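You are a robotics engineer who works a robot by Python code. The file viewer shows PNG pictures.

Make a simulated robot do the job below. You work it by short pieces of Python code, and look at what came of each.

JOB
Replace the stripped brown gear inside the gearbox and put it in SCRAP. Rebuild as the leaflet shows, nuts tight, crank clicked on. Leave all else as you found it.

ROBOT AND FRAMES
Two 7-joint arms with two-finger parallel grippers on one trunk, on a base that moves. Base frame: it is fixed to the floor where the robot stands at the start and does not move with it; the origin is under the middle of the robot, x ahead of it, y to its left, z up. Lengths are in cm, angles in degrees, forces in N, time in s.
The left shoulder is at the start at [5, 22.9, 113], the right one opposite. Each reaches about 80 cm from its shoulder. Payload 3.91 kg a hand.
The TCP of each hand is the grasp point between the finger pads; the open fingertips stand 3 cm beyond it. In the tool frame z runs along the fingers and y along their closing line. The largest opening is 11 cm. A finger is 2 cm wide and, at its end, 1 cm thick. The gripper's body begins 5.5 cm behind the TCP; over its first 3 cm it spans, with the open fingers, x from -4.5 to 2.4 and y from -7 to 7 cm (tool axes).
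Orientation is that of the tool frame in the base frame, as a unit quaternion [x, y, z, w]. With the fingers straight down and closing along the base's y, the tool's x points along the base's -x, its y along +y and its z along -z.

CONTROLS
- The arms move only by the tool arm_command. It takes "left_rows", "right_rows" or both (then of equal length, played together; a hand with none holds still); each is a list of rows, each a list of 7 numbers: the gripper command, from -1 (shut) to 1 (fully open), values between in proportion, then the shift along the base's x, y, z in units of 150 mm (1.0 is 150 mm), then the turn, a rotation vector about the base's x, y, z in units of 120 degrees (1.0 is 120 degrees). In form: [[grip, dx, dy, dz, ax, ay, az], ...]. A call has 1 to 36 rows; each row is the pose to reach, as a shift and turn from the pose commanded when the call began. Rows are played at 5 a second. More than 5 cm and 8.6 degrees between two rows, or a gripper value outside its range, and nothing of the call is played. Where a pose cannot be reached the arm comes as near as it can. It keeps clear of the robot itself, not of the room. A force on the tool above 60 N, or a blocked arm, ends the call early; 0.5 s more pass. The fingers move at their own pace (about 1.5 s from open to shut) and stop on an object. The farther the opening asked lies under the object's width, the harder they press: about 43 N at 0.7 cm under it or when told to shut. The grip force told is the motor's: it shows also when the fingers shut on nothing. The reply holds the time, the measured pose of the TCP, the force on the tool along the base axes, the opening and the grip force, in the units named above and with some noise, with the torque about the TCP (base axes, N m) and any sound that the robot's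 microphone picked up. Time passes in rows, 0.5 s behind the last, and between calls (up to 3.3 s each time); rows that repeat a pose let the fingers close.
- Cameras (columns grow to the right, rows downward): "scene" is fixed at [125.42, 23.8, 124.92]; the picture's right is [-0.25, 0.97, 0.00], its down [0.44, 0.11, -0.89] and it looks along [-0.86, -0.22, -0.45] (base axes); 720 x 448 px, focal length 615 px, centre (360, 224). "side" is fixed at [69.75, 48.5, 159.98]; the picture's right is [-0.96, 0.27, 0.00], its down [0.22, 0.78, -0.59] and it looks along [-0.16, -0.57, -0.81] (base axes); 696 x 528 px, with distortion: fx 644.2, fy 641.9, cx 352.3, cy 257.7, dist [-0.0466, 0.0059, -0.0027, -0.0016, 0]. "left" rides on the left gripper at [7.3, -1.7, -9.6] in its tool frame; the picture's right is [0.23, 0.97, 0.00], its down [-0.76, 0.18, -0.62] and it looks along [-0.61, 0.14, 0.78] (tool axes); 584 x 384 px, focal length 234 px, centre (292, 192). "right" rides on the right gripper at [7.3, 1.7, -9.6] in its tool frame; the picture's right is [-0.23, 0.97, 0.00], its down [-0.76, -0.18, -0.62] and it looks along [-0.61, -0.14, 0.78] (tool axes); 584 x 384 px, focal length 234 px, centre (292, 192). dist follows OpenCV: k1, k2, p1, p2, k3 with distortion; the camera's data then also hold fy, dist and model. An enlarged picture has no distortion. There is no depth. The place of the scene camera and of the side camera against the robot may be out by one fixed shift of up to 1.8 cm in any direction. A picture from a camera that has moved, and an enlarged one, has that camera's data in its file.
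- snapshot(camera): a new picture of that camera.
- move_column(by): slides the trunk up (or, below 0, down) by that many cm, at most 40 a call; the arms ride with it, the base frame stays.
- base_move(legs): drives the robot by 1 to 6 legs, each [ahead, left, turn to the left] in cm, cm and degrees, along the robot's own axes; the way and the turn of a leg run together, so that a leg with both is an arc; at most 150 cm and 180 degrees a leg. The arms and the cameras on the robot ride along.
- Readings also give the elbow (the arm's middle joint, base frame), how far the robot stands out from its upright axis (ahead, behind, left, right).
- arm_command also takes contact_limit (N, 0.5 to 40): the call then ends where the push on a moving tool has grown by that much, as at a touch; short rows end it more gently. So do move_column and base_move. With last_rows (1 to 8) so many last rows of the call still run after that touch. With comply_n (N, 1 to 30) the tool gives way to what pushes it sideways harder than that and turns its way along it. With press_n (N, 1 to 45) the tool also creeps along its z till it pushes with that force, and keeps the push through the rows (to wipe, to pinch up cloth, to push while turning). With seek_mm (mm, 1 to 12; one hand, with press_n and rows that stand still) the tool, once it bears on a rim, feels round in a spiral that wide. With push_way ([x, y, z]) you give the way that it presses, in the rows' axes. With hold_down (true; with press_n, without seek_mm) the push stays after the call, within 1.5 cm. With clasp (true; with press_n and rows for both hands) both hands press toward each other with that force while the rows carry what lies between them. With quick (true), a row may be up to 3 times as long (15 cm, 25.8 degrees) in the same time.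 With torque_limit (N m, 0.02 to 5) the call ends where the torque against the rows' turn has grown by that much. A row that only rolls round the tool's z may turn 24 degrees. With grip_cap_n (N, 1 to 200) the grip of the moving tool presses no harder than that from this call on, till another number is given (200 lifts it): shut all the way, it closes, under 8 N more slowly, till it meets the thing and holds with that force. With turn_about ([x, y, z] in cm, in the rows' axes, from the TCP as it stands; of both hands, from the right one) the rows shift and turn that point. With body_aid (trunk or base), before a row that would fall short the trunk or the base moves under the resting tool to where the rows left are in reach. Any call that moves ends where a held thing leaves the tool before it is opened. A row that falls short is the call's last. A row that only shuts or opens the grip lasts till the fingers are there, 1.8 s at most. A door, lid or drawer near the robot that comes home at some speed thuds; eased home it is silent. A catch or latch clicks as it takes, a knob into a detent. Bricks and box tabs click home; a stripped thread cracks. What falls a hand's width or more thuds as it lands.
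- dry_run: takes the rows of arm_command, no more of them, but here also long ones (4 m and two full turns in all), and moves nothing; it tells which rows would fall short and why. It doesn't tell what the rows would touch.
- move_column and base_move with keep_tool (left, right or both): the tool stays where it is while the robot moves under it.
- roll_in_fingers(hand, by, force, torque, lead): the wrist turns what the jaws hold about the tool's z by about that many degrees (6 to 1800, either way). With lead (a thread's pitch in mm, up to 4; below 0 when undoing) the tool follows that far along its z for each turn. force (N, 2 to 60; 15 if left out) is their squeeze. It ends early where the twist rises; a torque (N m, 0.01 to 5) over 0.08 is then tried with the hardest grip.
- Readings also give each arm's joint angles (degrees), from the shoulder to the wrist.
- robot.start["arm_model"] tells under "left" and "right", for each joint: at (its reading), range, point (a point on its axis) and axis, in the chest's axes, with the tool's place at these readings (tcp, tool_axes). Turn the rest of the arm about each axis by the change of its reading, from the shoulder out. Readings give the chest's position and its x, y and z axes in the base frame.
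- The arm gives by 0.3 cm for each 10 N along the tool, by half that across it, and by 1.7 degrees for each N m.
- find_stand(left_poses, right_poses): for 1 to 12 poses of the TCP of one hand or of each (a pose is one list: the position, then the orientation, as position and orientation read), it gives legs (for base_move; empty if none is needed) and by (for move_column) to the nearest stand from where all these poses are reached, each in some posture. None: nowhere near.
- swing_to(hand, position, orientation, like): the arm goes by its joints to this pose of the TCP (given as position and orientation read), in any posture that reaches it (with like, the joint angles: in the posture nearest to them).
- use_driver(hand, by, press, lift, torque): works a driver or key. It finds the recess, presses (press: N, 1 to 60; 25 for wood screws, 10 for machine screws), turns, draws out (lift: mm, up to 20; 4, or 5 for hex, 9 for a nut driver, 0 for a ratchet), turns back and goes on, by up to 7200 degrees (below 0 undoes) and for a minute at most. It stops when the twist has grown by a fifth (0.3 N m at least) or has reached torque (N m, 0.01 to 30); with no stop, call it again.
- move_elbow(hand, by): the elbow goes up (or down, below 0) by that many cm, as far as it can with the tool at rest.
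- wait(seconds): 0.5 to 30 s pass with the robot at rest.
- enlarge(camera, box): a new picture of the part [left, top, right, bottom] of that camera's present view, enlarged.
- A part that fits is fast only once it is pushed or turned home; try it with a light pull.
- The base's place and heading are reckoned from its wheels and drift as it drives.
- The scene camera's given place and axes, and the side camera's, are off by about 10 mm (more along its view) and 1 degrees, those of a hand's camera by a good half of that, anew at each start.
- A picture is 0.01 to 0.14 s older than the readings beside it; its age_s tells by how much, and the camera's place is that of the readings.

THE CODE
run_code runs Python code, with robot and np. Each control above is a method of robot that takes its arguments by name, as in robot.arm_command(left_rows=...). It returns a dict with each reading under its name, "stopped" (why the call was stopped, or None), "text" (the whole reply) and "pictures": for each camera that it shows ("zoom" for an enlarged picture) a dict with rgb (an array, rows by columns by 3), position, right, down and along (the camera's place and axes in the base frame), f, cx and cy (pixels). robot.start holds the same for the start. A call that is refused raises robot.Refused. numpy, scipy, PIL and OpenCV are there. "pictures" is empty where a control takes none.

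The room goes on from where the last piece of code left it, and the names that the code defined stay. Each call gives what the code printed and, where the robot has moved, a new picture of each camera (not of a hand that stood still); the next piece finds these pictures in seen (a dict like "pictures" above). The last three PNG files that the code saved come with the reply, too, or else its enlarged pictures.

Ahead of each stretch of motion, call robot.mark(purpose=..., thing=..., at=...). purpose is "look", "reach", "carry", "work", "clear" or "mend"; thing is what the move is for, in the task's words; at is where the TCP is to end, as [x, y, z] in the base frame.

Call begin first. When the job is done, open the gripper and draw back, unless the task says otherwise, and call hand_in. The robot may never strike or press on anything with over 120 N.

Request:
begin()

```text
The code runs in /workdir/runs/start0.
time_s: 0.0
left_position: [34.58, 23.3, 108.31]
left_orientation: [0.0, 1.0, 0.0, 0.0]
left_wrist_force: [0.8, -0.8, 0.1]
left_torque: [-0.01, 0.0, -0.02]
left_width: 11.02
left_grasp_force: 0.1
left_joint angles: [90.0, 56.7, -59.7, 122.6, -72.5, 115.2, -110.2]
left_elbow: [23.39, 47.97, 114.1]
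right_position: [33.8, -10.12, 106.86]
right_orientation: [0.0, 1.0, 0.0, -0.001]
right_wrist_force: [-0.3, 0.3, 0.3]
right_torque: [0.01, 0.0, 0.03]
right_width: 10.98
right_grasp_force: 0.0
right_joint angles: [87.4, 30.4, -60.7, 119.9, -77.2, 115.2, -88.2]
right_elbow: [32.88, -36.96, 112.84]
trunk travel left (down, up): [-35.0, 15.3]
robot x, y, heading: [0.03, 0.42, -0.1]
stands out: [39.3, 29.5, 54.7, 43.9]
chest position: [-0.11, -0.01, 113.02]
chest axes: [[1.0, 0.0, 0.0], [0.0, 1.0, 0.0], [0.0, 0.0, 1.0]]
at 0 s; pictures: scene, right, left, side
```

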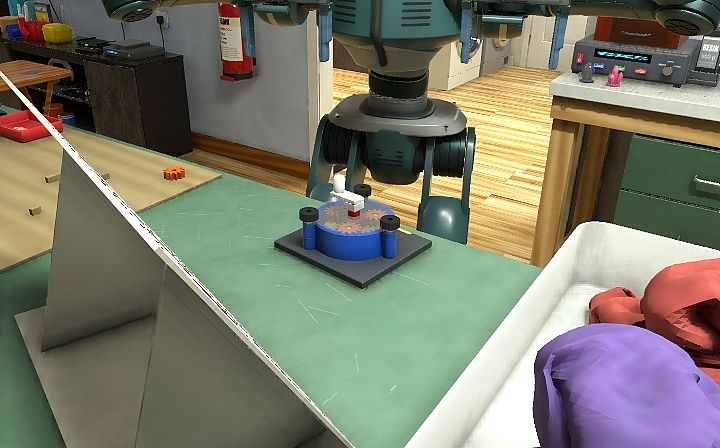

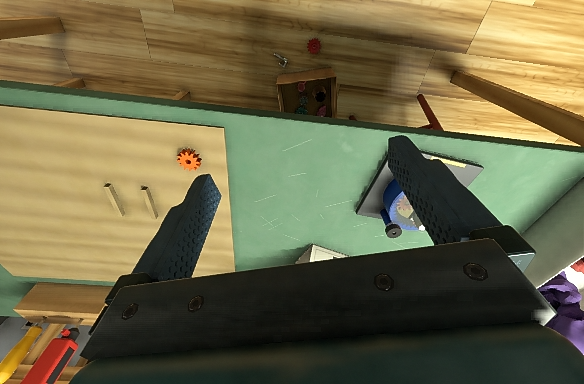

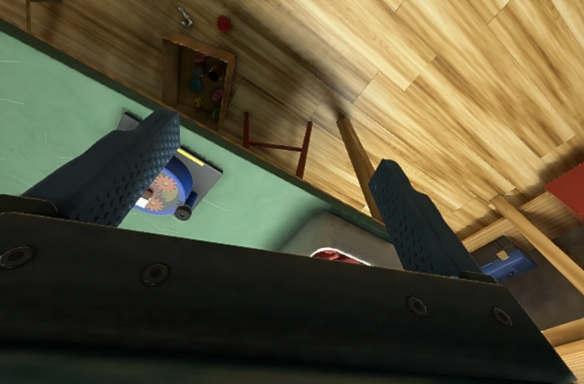

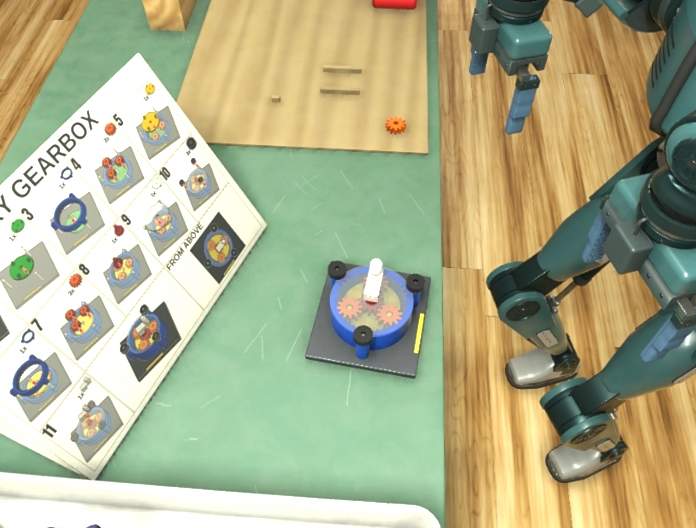

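```python
from PIL import Image
import cv2
def sv(p,name):
    Image.fromarray(p['rgb']).save(name)
def enl(cam,box,name=None):
    r=robot.enlarge(camera=cam,box=box)
    p=r['pictures']['zoom']
    if name: sv(p,name)
    return p
print({k:(v if k!='pictures' else list(v)) for k,v in robot.start.items() if k not in('text',)})
p=enl('side',[0,40,280,300],'a.png'); print(p['rgb'].shape, {k:v for k,v in p.items() if k!='rgb'})
p=enl('side',[0,240,280,500],'b.png')
p=enl('side',[295,240,445,390],'c.png')
```

```text
{'stopped': None, 'time_s': 0.0, 'left_position': [34.58, 23.3, 108.31], 'left_orientation': [0.0, 1.0, 0.0, 0.0], 'left_wrist_force': [0.8, -0.8, 0.1], 'left_torque': [-0.01, 0.0, -0.02], 'left_width': 11.02, 'left_grasp_force': 0.1, 'left_joint angles': [90.0, 56.7, -59.7, 122.6, -72.5, 115.2, -110.2], 'left_elbow': [23.39, 47.97, 114.1], 'right_position': [33.8, -10.12, 106.86], 'right_orientation': [0.0, 1.0, 0.0, -0.001], 'right_wrist_force': [-0.3, 0.3, 0.3], 'right_torque': [0.01, 0.0, 0.03], 'right_width': 10.98, 'right_grasp_force': 0.0, 'right_joint angles': [87.4, 30.4, -60.7, 119.9, -77.2, 115.2, -88.2], 'right_elbow': [32.88, -36.96, 112.84], 'trunk travel left (down, up)': [-35.0, 15.3], 'robot x, y, heading': [0.03, 0.42, -0.1], 'stands out': [39.3, 29.5, 54.7, 43.9], 'chest position': [-0.11, -0.01, 113.02], 'chest axes': [[1.0, 0.0, 0.0], [0.0, 1.0, 0.0], [0.0, 0.0, 1.0]], 'pictures': ['scene', 'right', 'left', 'side'], 'arm_model': {'left': {'at': [90.0, 56.71, -59.7, 122.57, -72.53, 115.16, -110.16], 'range': [[-66.0, 170.0], [-23.0, 147.0], [-147.0, 147.0], [2.0, 144.0], [-164.0, 164.0], [-115.0, 115.0], [-172.0, 172.0]], 'point': [[5.0, 16.46, 0.0], [5.0, 22.9, 0.0], [10.11, 30.67, 0.0], [23.46, 47.86, 1.01], [28.16, 40.61, 5.63], [34.54,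 23.28, 14.31], [34.54, 23.28, 8.81]], 'axis': [[0.0, -1.0, 0.0], [0.0, 0.0, 1.0], [-0.5489, -0.8359, 0.0], [0.4217, -0.277, -0.8634], [-0.3127, 0.8494, -0.4252], [0.9384, 0.3454, -0.0001], [0.0001, 0.0001, 1.0]], 'slides': [False, False, False, False, False, False, False], 'tcp': [34.54, 23.28, -4.69], 'tool_axes': [[-1.0, -0.0008, 0.0001], [-0.0008, 1.0, -0.0001], [-0.0001, -0.0001, -1.0]]}, 'right': {'at': [87.41, 30.44, -60.75, 119.9, -77.24, 115.16, -88.24], 'range': [[-66.0, 170.0], [-23.0, 147.0], [-147.0, 147.0], [2.0, 144.0], [-164.0, 164.0], [-115.0, 115.0], [-172.0, 172.0]], 'point': [[5.0, -16.46, 0.0], [5.0, -22.9, 0.0], [13.01, -27.61, -0.36], [32.63, -37.1, -0.27], [34.32, -28.55, 4.21], [33.76, -10.09, 12.89], [33.76, -10.09, 7.39]], 'axis': [[0.0, -1.0, 0.0], [-0.0452, 0.0, -0.999], [0.8612, -0.5067, -0.0389], [-0.2079, -0.4213, 0.8828], [-0.0274, 0.9046, 0.4253], [-0.9995, -0.0304, 0.0003], [-0.0003, 0.0001, -1.0]], 'slides': [False, False, False, False, False, False, False], 'tcp': [33.75, -10.09, -6.11], 'tool_axes': [[-1.0, 0.0003, 0.0003], [0.0003, 1.0, 0.0001], [-0.0003, 0.0001, -1.0]]}}}
(524, 696, 3) {'position': array([ 69.75,  48.5 , 159.98]), 'right': array([-0.9633,  0.2683,  0.    ]), 'down': array([ 0.2165,  0.7773, -0.5907]), 'along': array([-0.1585, -0.569 , -0.8069]), 'f': 1274.8, 'cx': 739.4, 'cy': 437.3, 'age_s': 0.026}
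at 0 s; pictures: a.png, b.png, c.png
```

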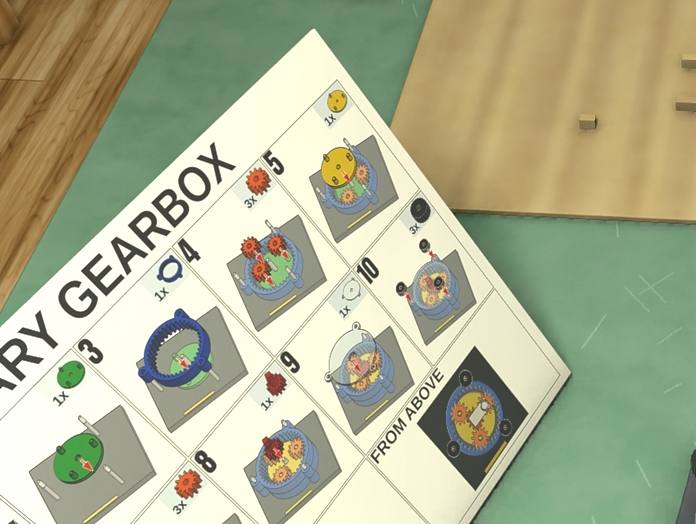

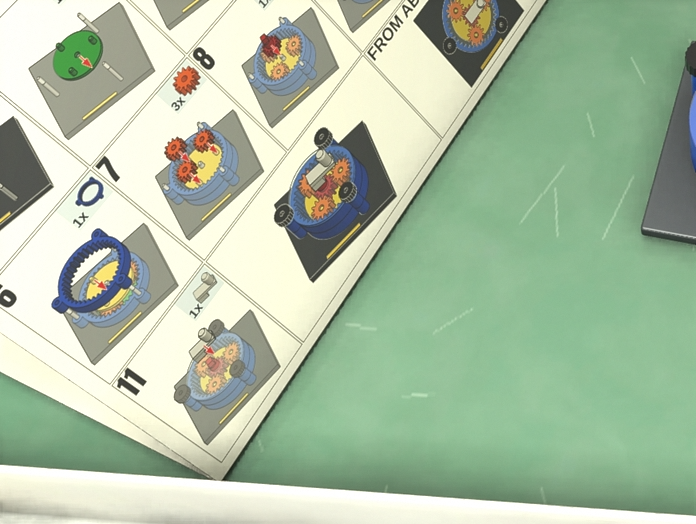

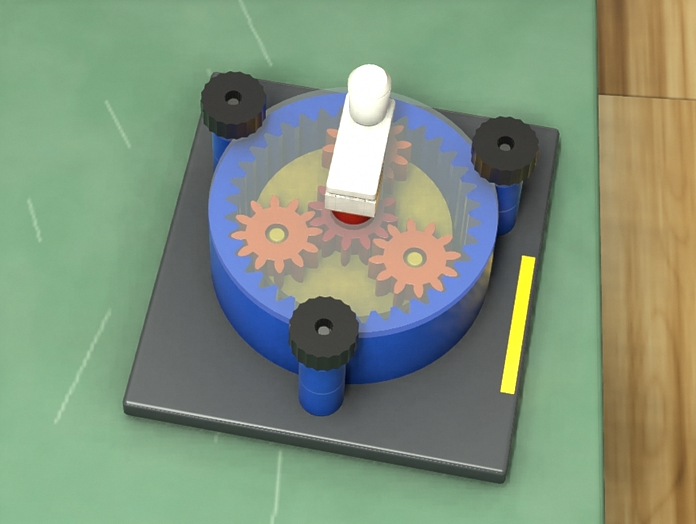

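```python
def rot(p,name,ang=-50):
    im=Image.fromarray(p['rgb']).rotate(ang,expand=True,resample=Image.BICUBIC); im.save(name)
rot(enl('side',[0,170,130,320]),'a.png')
rot(enl('side',[70,70,200,220]),'b.png')
rot(enl('side',[130,130,260,290]),'c.png')
```

```text
at 0 s; pictures: a.png, b.png, c.png
```

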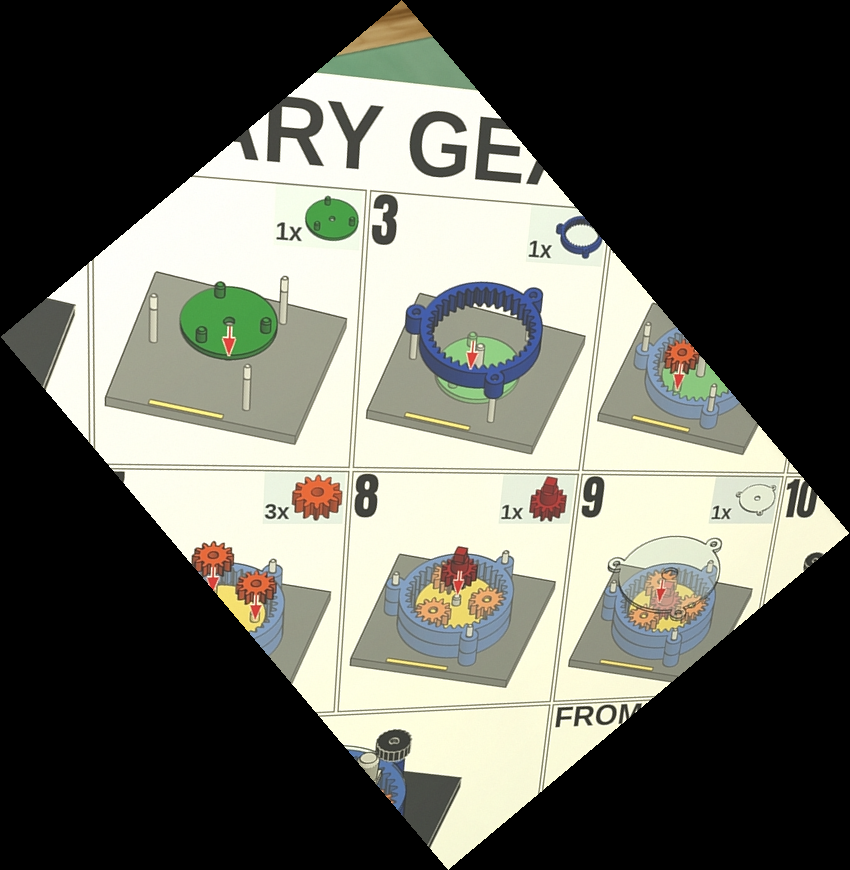

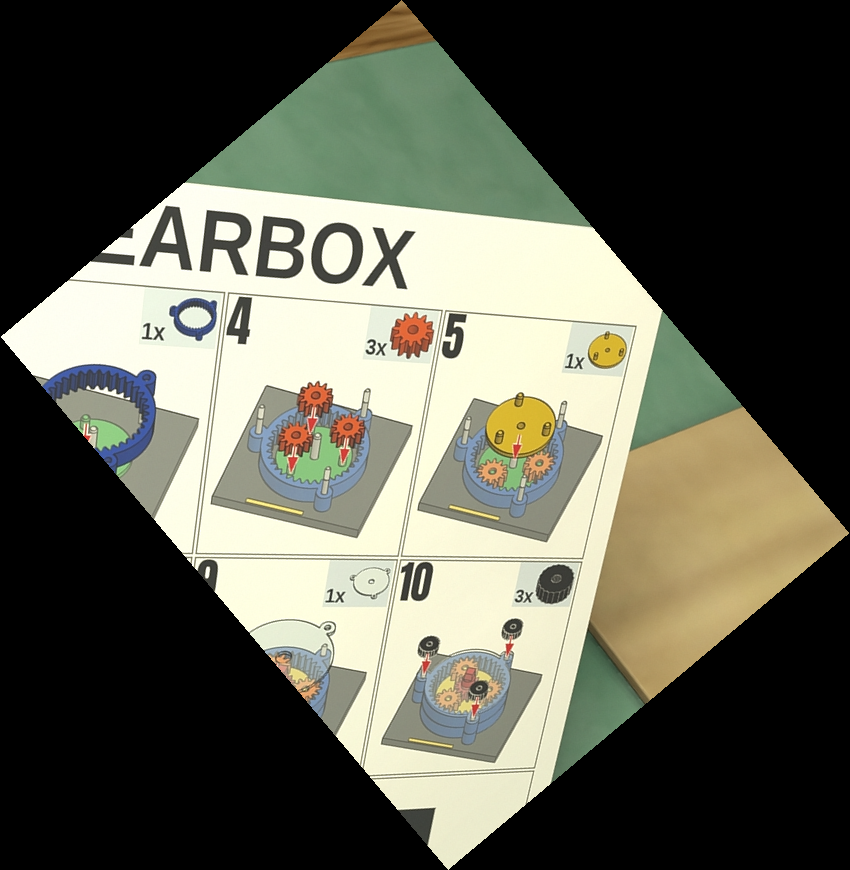

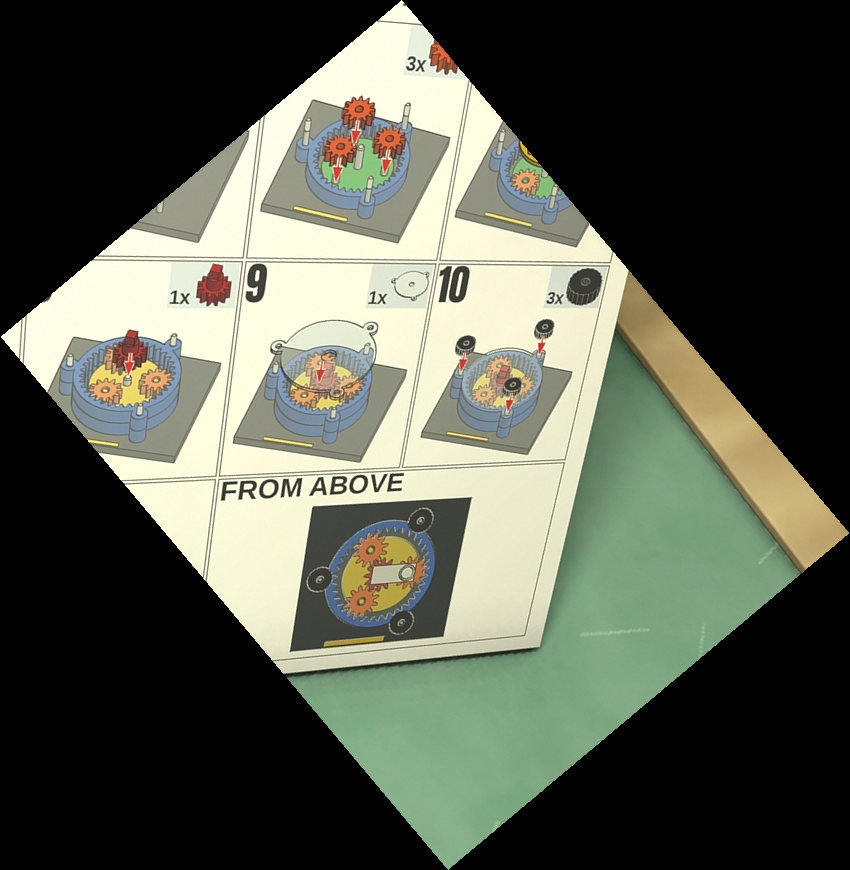

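```python
rot(enl('side',[50,210,180,380]),'a.png')
rot(enl('side',[0,320,140,470]),'b.png')
enl('scene',[270,165,440,290],'c.png')
```

```text
at 0 s; pictures: a.png, b.png, c.png
```

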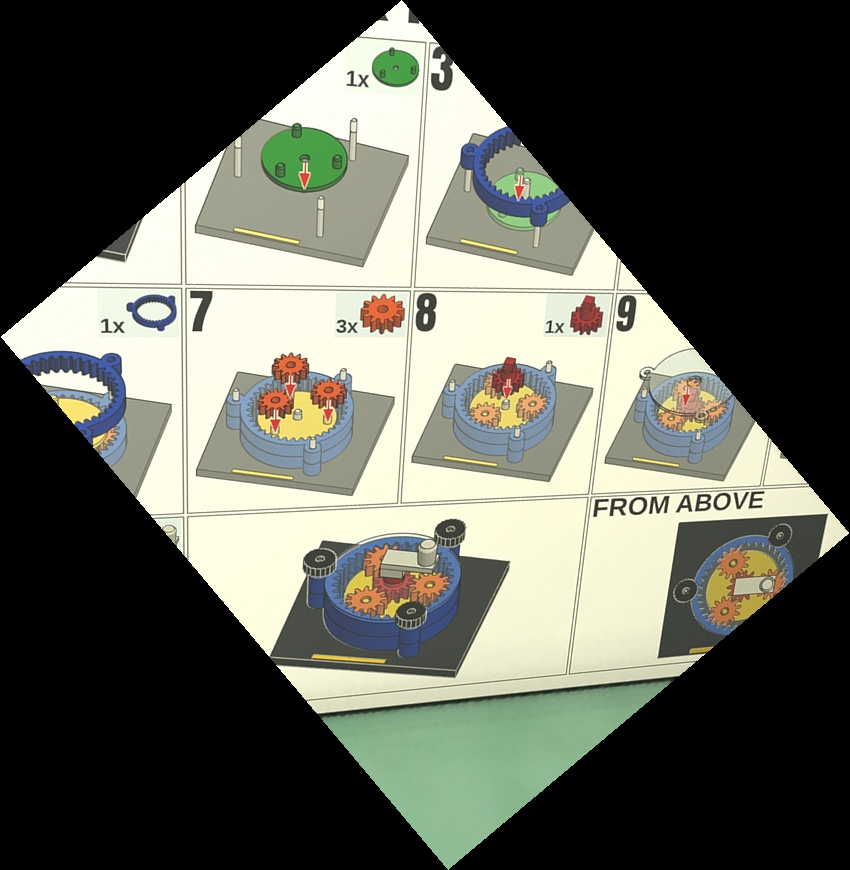

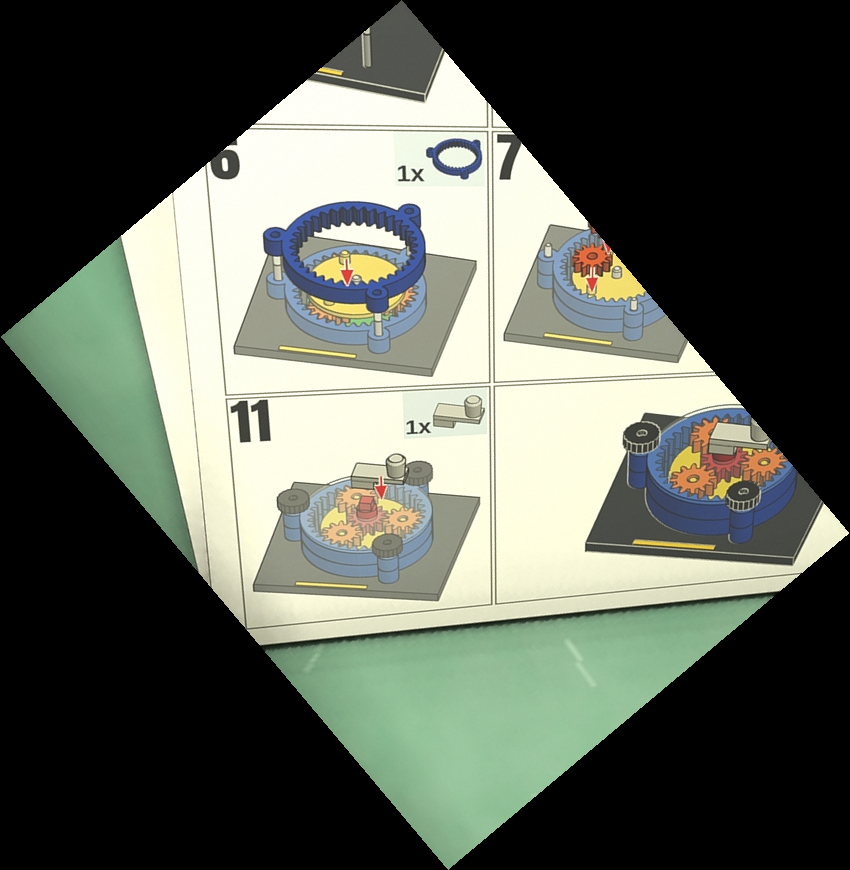

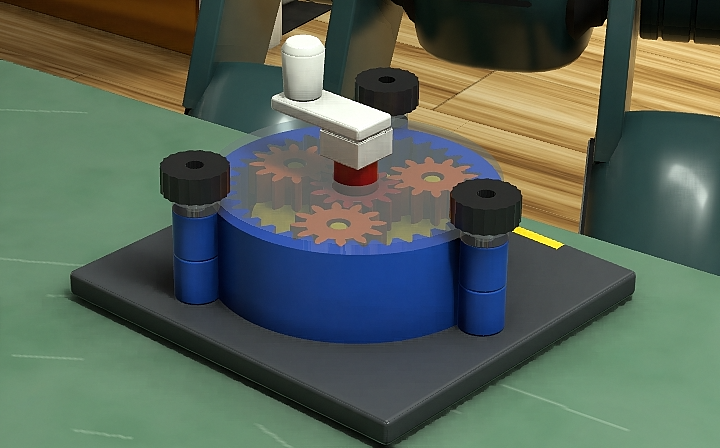

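```python
enl('side',[230,0,450,165],'a.png')
enl('scene',[0,80,230,260],'b.png')
enl('right',[0,90,260,290],'c.png')
```

```text
at 0 s; pictures: a.png, b.png, c.png
```

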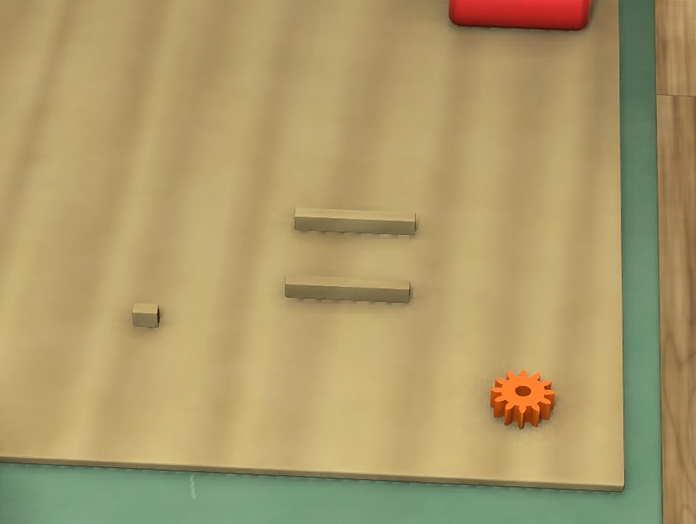

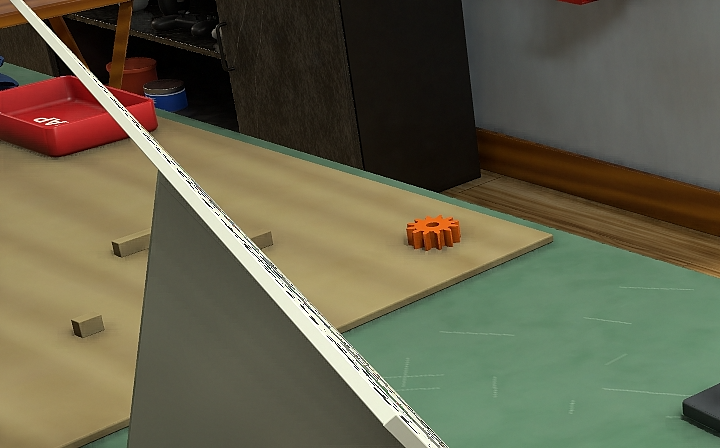

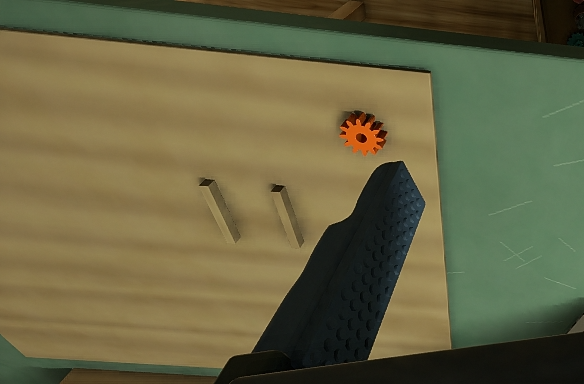

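```python
S0=enl('side',[313,252,429,368],'a.png')
C0=enl('scene',[292,168,412,262],'b.png')
L0=enl('left',[110,100,230,230],'c.png')
for p in (S0,C0,L0): print(p['rgb'].shape,{k:v for k,v in p.items() if k!='rgb'})
for c,p in robot.start['pictures'].items(): print(c,{k:v for k,v in p.items() if k!='rgb'})
```

```text
(524, 696, 3) {'position': array([ 69.75,  48.5 , 159.98]), 'right': array([-0.9633,  0.2683,  0.    ]), 'down': array([ 0.2165,  0.7773, -0.5907]), 'along': array([-0.1585, -0.569 , -0.8069]), 'f': 2885.2, 'cx': 263.6, 'cy': 25.6, 'age_s': 0.026}
(448, 720, 3) {'position': array([125.42,  23.8 , 124.92]), 'right': array([-0.2493,  0.9684,  0.    ]), 'down': array([ 0.4366,  0.1124, -0.8926]), 'along': array([-0.8644, -0.2226, -0.4508]), 'f': 2933.1, 'cx': 398.1, 'cy': 266.9, 'age_s': 0.029}
(384, 584, 3) {'position': array([ 27.31,  21.61, 117.91]), 'right': array([-2.270e-01,  9.739e-01,  2.000e-04]), 'down': array([0.7618, 0.1773, 0.623 ]), 'along': array([ 0.6067,  0.1415, -0.7822]), 'f': 692.5, 'cx': 652.4, 'cy': 271.8, 'age_s': 0.045}
scene {'position': array([125.42,  23.8 , 124.92]), 'right': array([-0.2493,  0.9684,  0.    ]), 'down': array([ 0.4366,  0.1124, -0.8926]), 'along': array([-0.8644, -0.2226, -0.4508]), 'f': 615.4, 'cx': 360.0, 'cy': 224.0, 'age_s': 0.029}
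right {'position': array([ 26.49,  -8.37, 116.56]), 'right': array([2.282e-01, 9.736e-01, 8.000e-04]), 'down': array([ 0.761 , -0.1789,  0.6236]), 'along': array([ 0.6073, -0.1416, -0.7817]), 'f': 234.4, 'cx': 292.0, 'cy': 192.0, 'age_s': 0.041}
left {'position': array([ 27.31,  21.61, 117.91]), 'right': array([-2.270e-01,  9.739e-01,  2.000e-04]), 'down': array([0.7618, 0.1773, 0.623 ]), 'along': array([ 0.6067,  0.1415, -0.7822]), 'f': 234.4, 'cx': 292.0, 'cy': 192.0, 'age_s': 0.045}
side {'position': array([ 69.75,  48.5 , 159.98]), 'right': array([-0.9633,  0.2683,  0.    ]), 'down': array([ 0.2165,  0.7773, -0.5907]), 'along': array([-0.1585, -0.569 , -0.8069]), 'f': 644.2, 'cx': 352.3, 'cy': 257.7, 'fy': 641.9, 'dist': array([-0.0466,  0.0059, -0.0027, -0.0016,  0.    ]), 'model': 'radial', 'age_s': 0.026}
at 0 s; pictures: a.png, b.png, c.png
```

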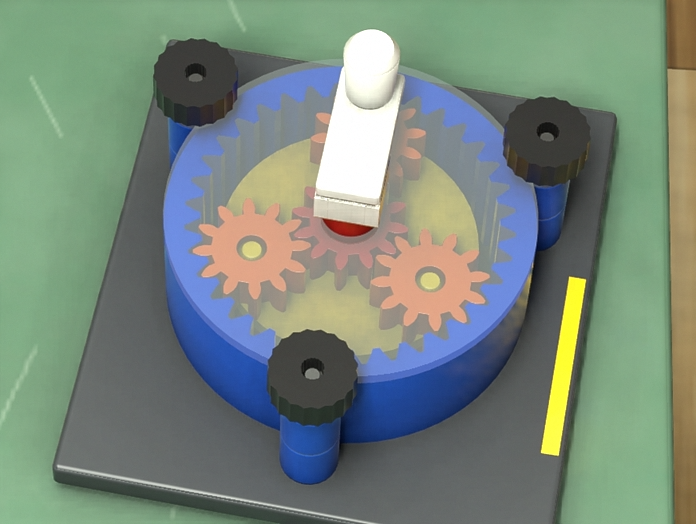

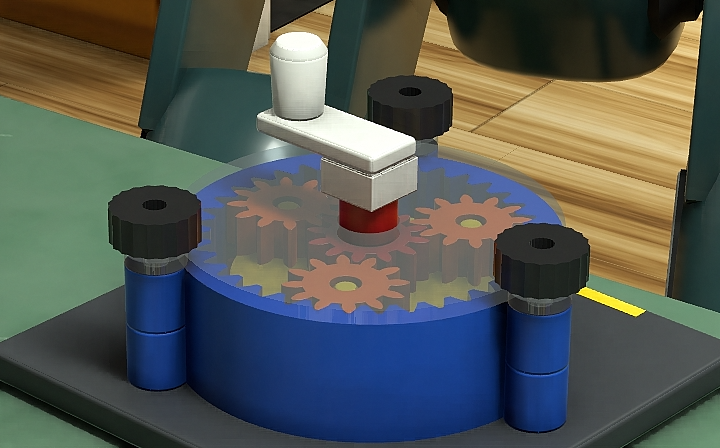

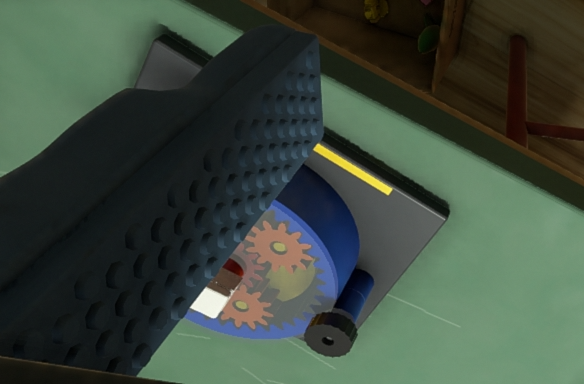

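```python
from scipy.spatial.transform import Rotation as Rot
from scipy.optimize import least_squares
np.set_printoptions(precision=2,suppress=True,linewidth=160)
def ray(p,uv):
    u,v=uv
    if 'dist' in p:
        K=np.array([[p['f'],0,p['cx']],[0,p['fy'],p['cy']],[0,0,1]])
        x,y=cv2.undistortPoints(np.array([[[u,v]]],float),K,np.array(p['dist'],float))[0,0]
    else:
        x=(u-p['cx'])/p['f']; y=(v-p['cy'])/p['f']
    d=np.array(p['along'])+x*np.array(p['right'])+y*np.array(p['down'])
    return np.array(p['position'],float),d/np.linalg.norm(d)
def onz(p,uv,z):
    o,d=ray(p,uv); return o+d*(z-o[2])/d[2]
def proj(p,X):
    X=np.array(X,float)-p['position']
    x=X@p['right']/(X@p['along']); y=X@p['down']/(X@p['along'])
    return np.stack([p['cx']+p['f']*x,p['cy']+p.get('fy',p['f'])*y],-1)
def tri(*obs):
    A=np.zeros((3,3));b=np.zeros(3);rs=[]
    for p,uv in obs:
        o,d=ray(p,uv);M=np.eye(3)-np.outer(d,d);A+=M;b+=M@o;rs.append((o,M))
    X=np.linalg.solve(A,b)
    return X,[round(float(np.linalg.norm(M@(X-o))),2) for o,M in rs]
R0=enl('right',[340,140,500,250],'a.png')
pts={'nutA(far,right)':((195,71),(154,205)),'nutB(near)':((547,131),(410,91)),'nutC(left)':((312,368),(542,243)),
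'pl1':((252,249),(345,286)),'pl2':((430,280),(470,223)),'knobtop':((372,50),(299,40)),'yel end':((550,455),(637,313))}
for k,(a,b) in pts.items(): print(k,*tri((S0,a),(C0,b)))
print(tri((S0,(312,368)),(L0,(329,341))),tri((C0,(542,243)),(L0,(329,341))))
print(tri((S0,(430,280)),(L0,(278,247))),tri((C0,(470,223)),(L0,(278,247))))
```

```text
nutA(far,right) [58.5   0.2  90.77] [0.45, 0.45]
nutB(near) [49.15  4.92 90.68] [0.48, 0.48]
nutC(left) [57.91 10.68 90.67] [0.44, 0.44]
pl1 [58.19  5.42 88.85] [0.47, 0.47]
pl2 [53.52  7.77 88.81] [0.48, 0.48]
knobtop [54.01  3.02 94.01] [0.49, 0.49]
yel end [51.12 12.27 85.3 ] [0.56, 0.56]
(array([57.85, 10.42, 89.88]), [0.29, 0.29]) (array([57.31, 10.27, 90.56]), [0.1, 0.1])
(array([53.36,  7.38, 87.86]), [0.35, 0.35]) (array([52.85,  7.29, 88.68]), [0.09, 0.09])
at 0 s; pictures: a.png
```

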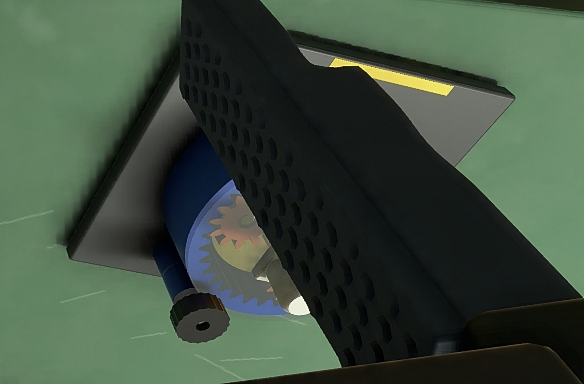

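```python
Sf=enl('side',[450,20,580,140],'a.png')
Cfr=enl('scene',[225,0,345,75],'b.png')
Cfl=enl('scene',[450,0,570,75],'c.png')
st=robot.start
def toolpt(r,hand,pt):
    return np.array(r[hand+'_position'])+Rot.from_quat(r[hand+'_orientation']).apply(pt)
for nm,p,h in (('Sf',Sf,'right'),('Cfr',Cfr,'right'),('Cfl',Cfl,'left')):
    print(nm,[ (x,y,proj(p,toolpt(st,h,[x,y,3])).round(0).tolist()) for x in(-1,1) for y in (-5.5,5.5)])
```

```text
Sf [(-1, -5.5, [165.0, 264.0]), (-1, 5.5, [306.0, 495.0]), (1, -5.5, [224.0, 253.0]), (1, 5.5, [368.0, 483.0])]
Cfr [(-1, -5.5, [215.0, 379.0]), (-1, 5.5, [616.0, 402.0]), (1, -5.5, [244.0, 363.0]), (1, 5.5, [638.0, 386.0])]
Cfl [(-1, -5.5, [158.0, 401.0]), (-1, 5.5, [637.0, 427.0]), (1, -5.5, [165.0, 383.0]), (1, 5.5, [635.0, 408.0])]
at 0 s; pictures: a.png, b.png, c.png
```

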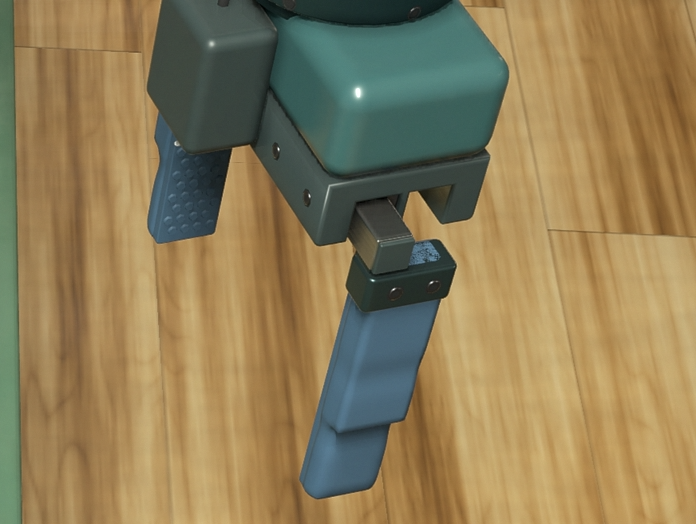

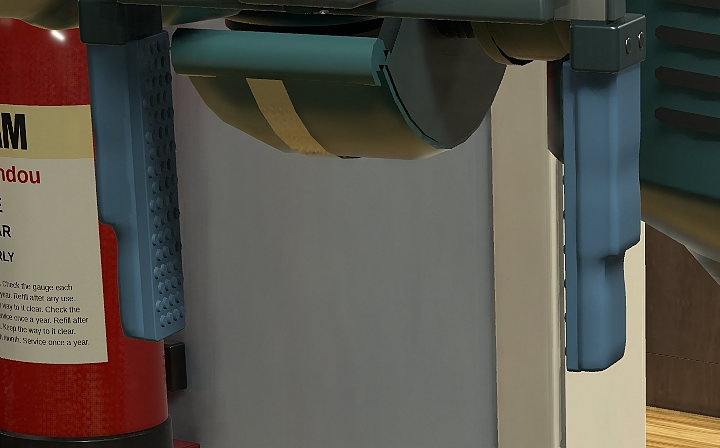

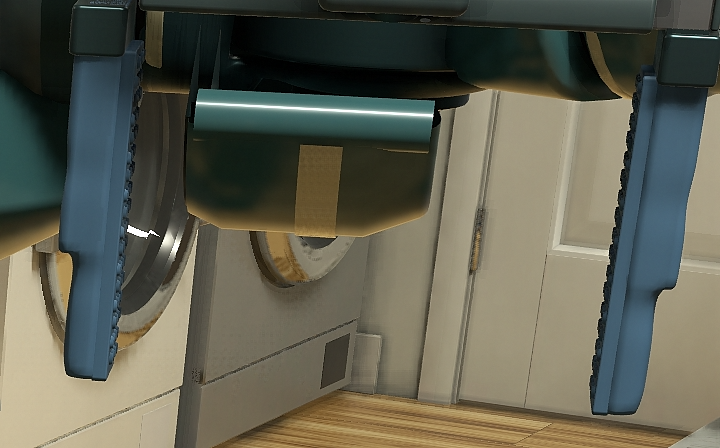

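```python
def mosaic(ps,name,cols=2):
    ims=[p['rgb'] if isinstance(p,dict) else p for p in ps]
    h=max(i.shape[0] for i in ims); w=max(i.shape[1] for i in ims)
    rows=(len(ims)+cols-1)//cols
    M=np.zeros((rows*h,cols*w,3),np.uint8)
    for k,i in enumerate(ims): M[(k//cols)*h:(k//cols)*h+i.shape[0],(k%cols)*w:(k%cols)*w+i.shape[1]]=i
    Image.fromarray(M).save(name)
def gam(p,g=0.55):
    a=p['rgb'] if isinstance(p,dict) else p
    return (255*(a/255.)**g).astype(np.uint8)
Rf1=enl('right',[155,160,255,226]); Rf2=enl('right',[355,120,455,186])
Lf1=enl('left',[115,95,215,161]); Lf2=enl('left',[340,145,440,211])
mosaic([gam(x) for x in (Rf1,Rf2,Lf1,Lf2)],'a.png')
for nm,p,h,y in (('Rf1',Rf1,'right',-5.5),('Rf2',Rf2,'right',5.5),('Lf1',Lf1,'left',-5.5),('Lf2',Lf2,'left',5.5)):
    print(nm,[ (x,y,proj(p,toolpt(st,h,[x,y,3])).round(0).tolist()) for x in(-1,1)])
Sfl=enl('side',[580,200,696,380],'b.png')
print([ (x,y,proj(Sfl,toolpt(st,'left',[x,y,3])).round(0).tolist()) for x in(-1,1) for y in (-5.5,5.5)])
```

```text
Rf1 [(-1, -5.5, [357.0, 160.0]), (1, -5.5, [279.0, 18.0])]
Rf2 [(-1, 5.5, [157.0, 204.0]), (1, 5.5, [158.0, 28.0])]
Lf1 [(-1, -5.5, [499.0, 353.0]), (1, -5.5, [497.0, 175.0])]
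Lf2 [(-1, 5.5, [162.0, 250.0]), (1, 5.5, [240.0, 106.0])]
[(-1, -5.5, [307.0, 194.0]), (-1, 5.5, [466.0, 455.0]), (1, -5.5, [357.0, 182.0]), (1, 5.5, [520.0, 441.0])]
at 0 s; pictures: a.png, b.png
```

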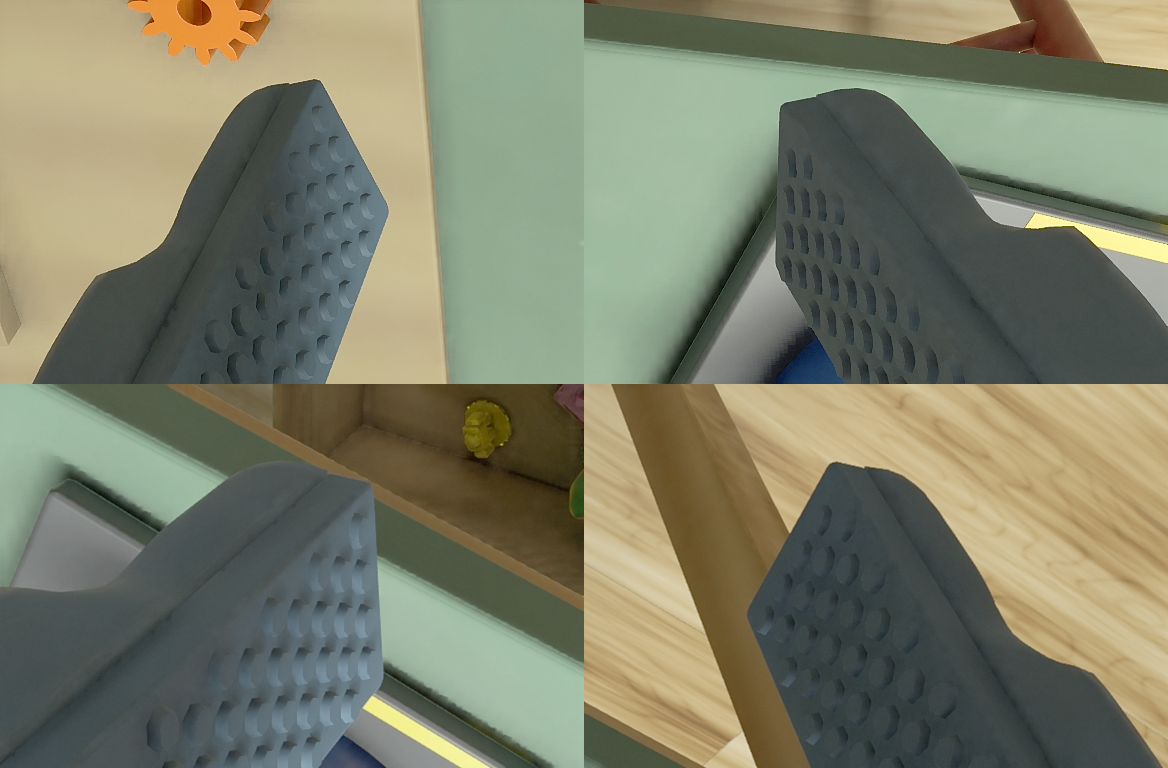

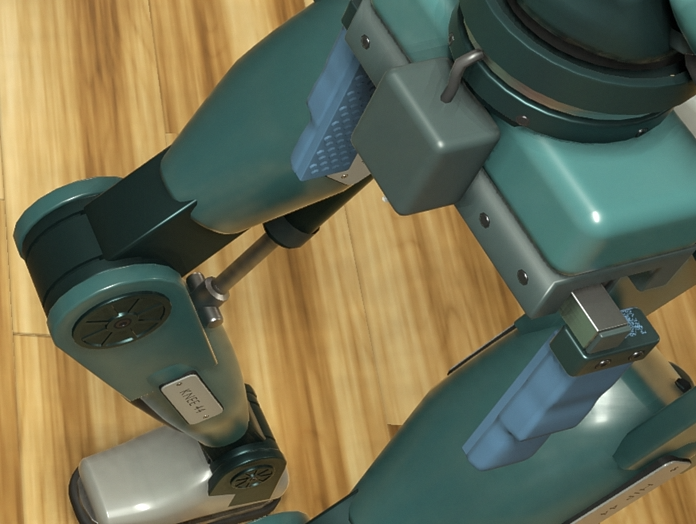

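```python
Sg=enl('side',[316,60,432,160]); Cg=enl('scene',[110,145,230,220]); Rg=enl('right',[95,115,235,225])
Sp=enl('side',[295,250,445,385]); Cp=enl('scene',[268,190,438,296])
sv(Sg,'a.png'); sv(Cg,'b.png'); sv(Rg,'c.png')
```

```text
at 0 s; pictures: a.png, b.png, c.png
```

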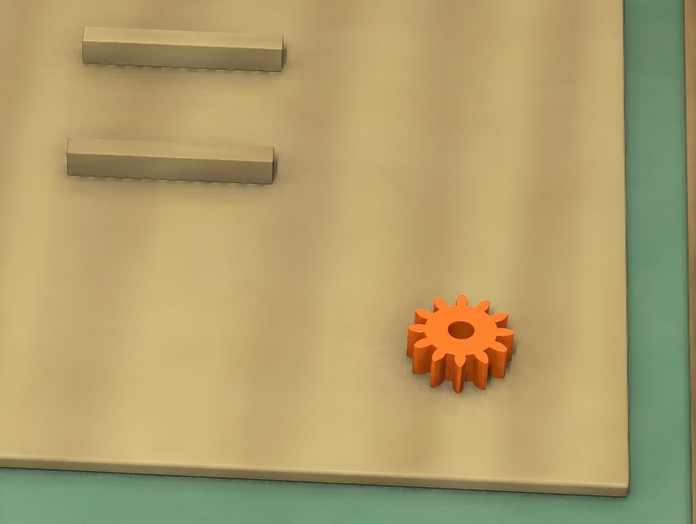

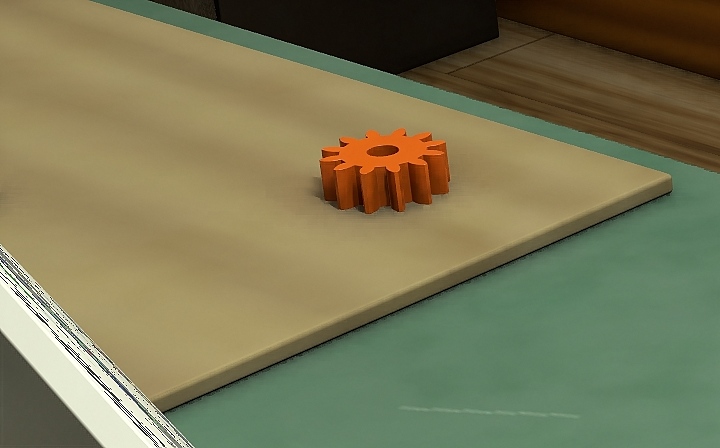

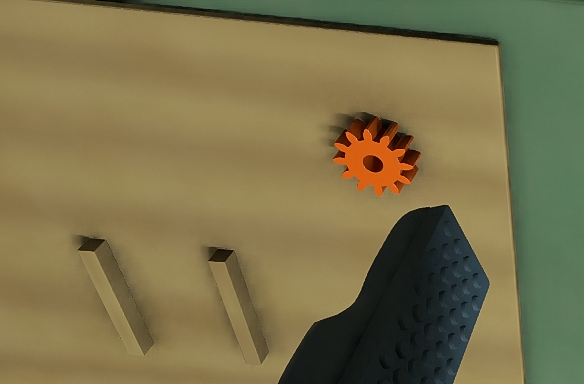

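```python
sv(Sp,'a.png'); sv(Cp,'b.png')
Cs=enl('scene',[0,95,120,230],'c.png')
```

```text
at 0 s; pictures: a.png, b.png, c.png
```

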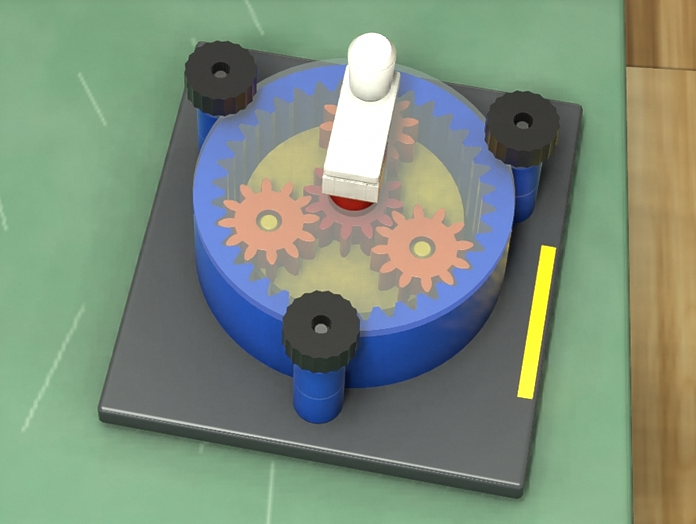

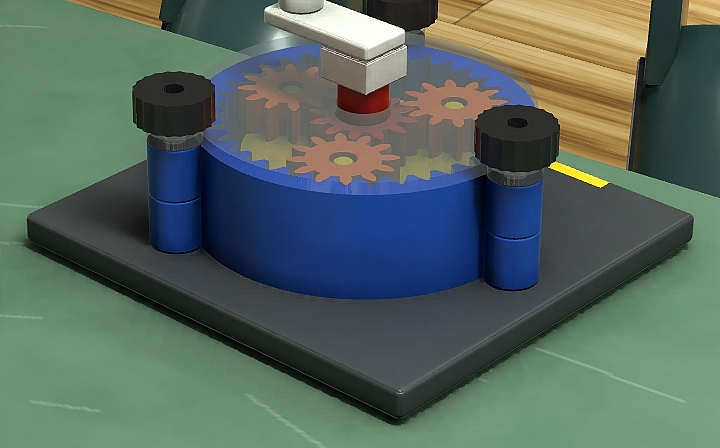

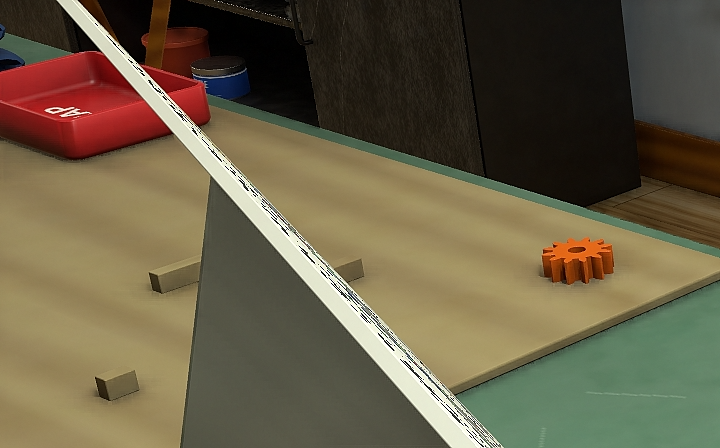

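```python
r=robot.snapshot(camera='right'); print({k:v for k,v in r.items() if k!='pictures'})
P=[robot.snapshot(camera='right')['pictures']['right'] for i in range(4)]
for p in P: print(p['position'],np.array(p['right']).tolist(),np.array(p['along']).tolist())
for p in (R0,Rg,Rf1,Rf2): print(p['position'],np.array(p['right']).tolist(),np.array(p['along']).tolist())
```

```text
{'stopped': None, 'text': 'taken', 'taken': ''}
[ 26.49  -8.37 116.56] [0.2282, 0.9736, 0.0008] [0.6073, -0.1416, -0.7817]
[ 26.49  -8.37 116.56] [0.2282, 0.9736, 0.0008] [0.6073, -0.1416, -0.7817]
[ 26.49  -8.37 116.56] [0.2282, 0.9736, 0.0008] [0.6073, -0.1416, -0.7817]
[ 26.49  -8.37 116.56] [0.2282, 0.9736, 0.0008] [0.6073, -0.1416, -0.7817]
[ 26.49  -8.37 116.56] [0.2282, 0.9736, 0.0008] [0.6073, -0.1416, -0.7817]
[ 26.49  -8.37 116.56] [0.2282, 0.9736, 0.0008] [0.6073, -0.1416, -0.7817]
[ 26.49  -8.37 116.56] [0.2282, 0.9736, 0.0008] [0.6073, -0.1416, -0.7817]
[ 26.49  -8.37 116.56] [0.2282, 0.9736, 0.0008] [0.6073, -0.1416, -0.7817]
at 0 s; pictures: none, as the robot has not moved
```

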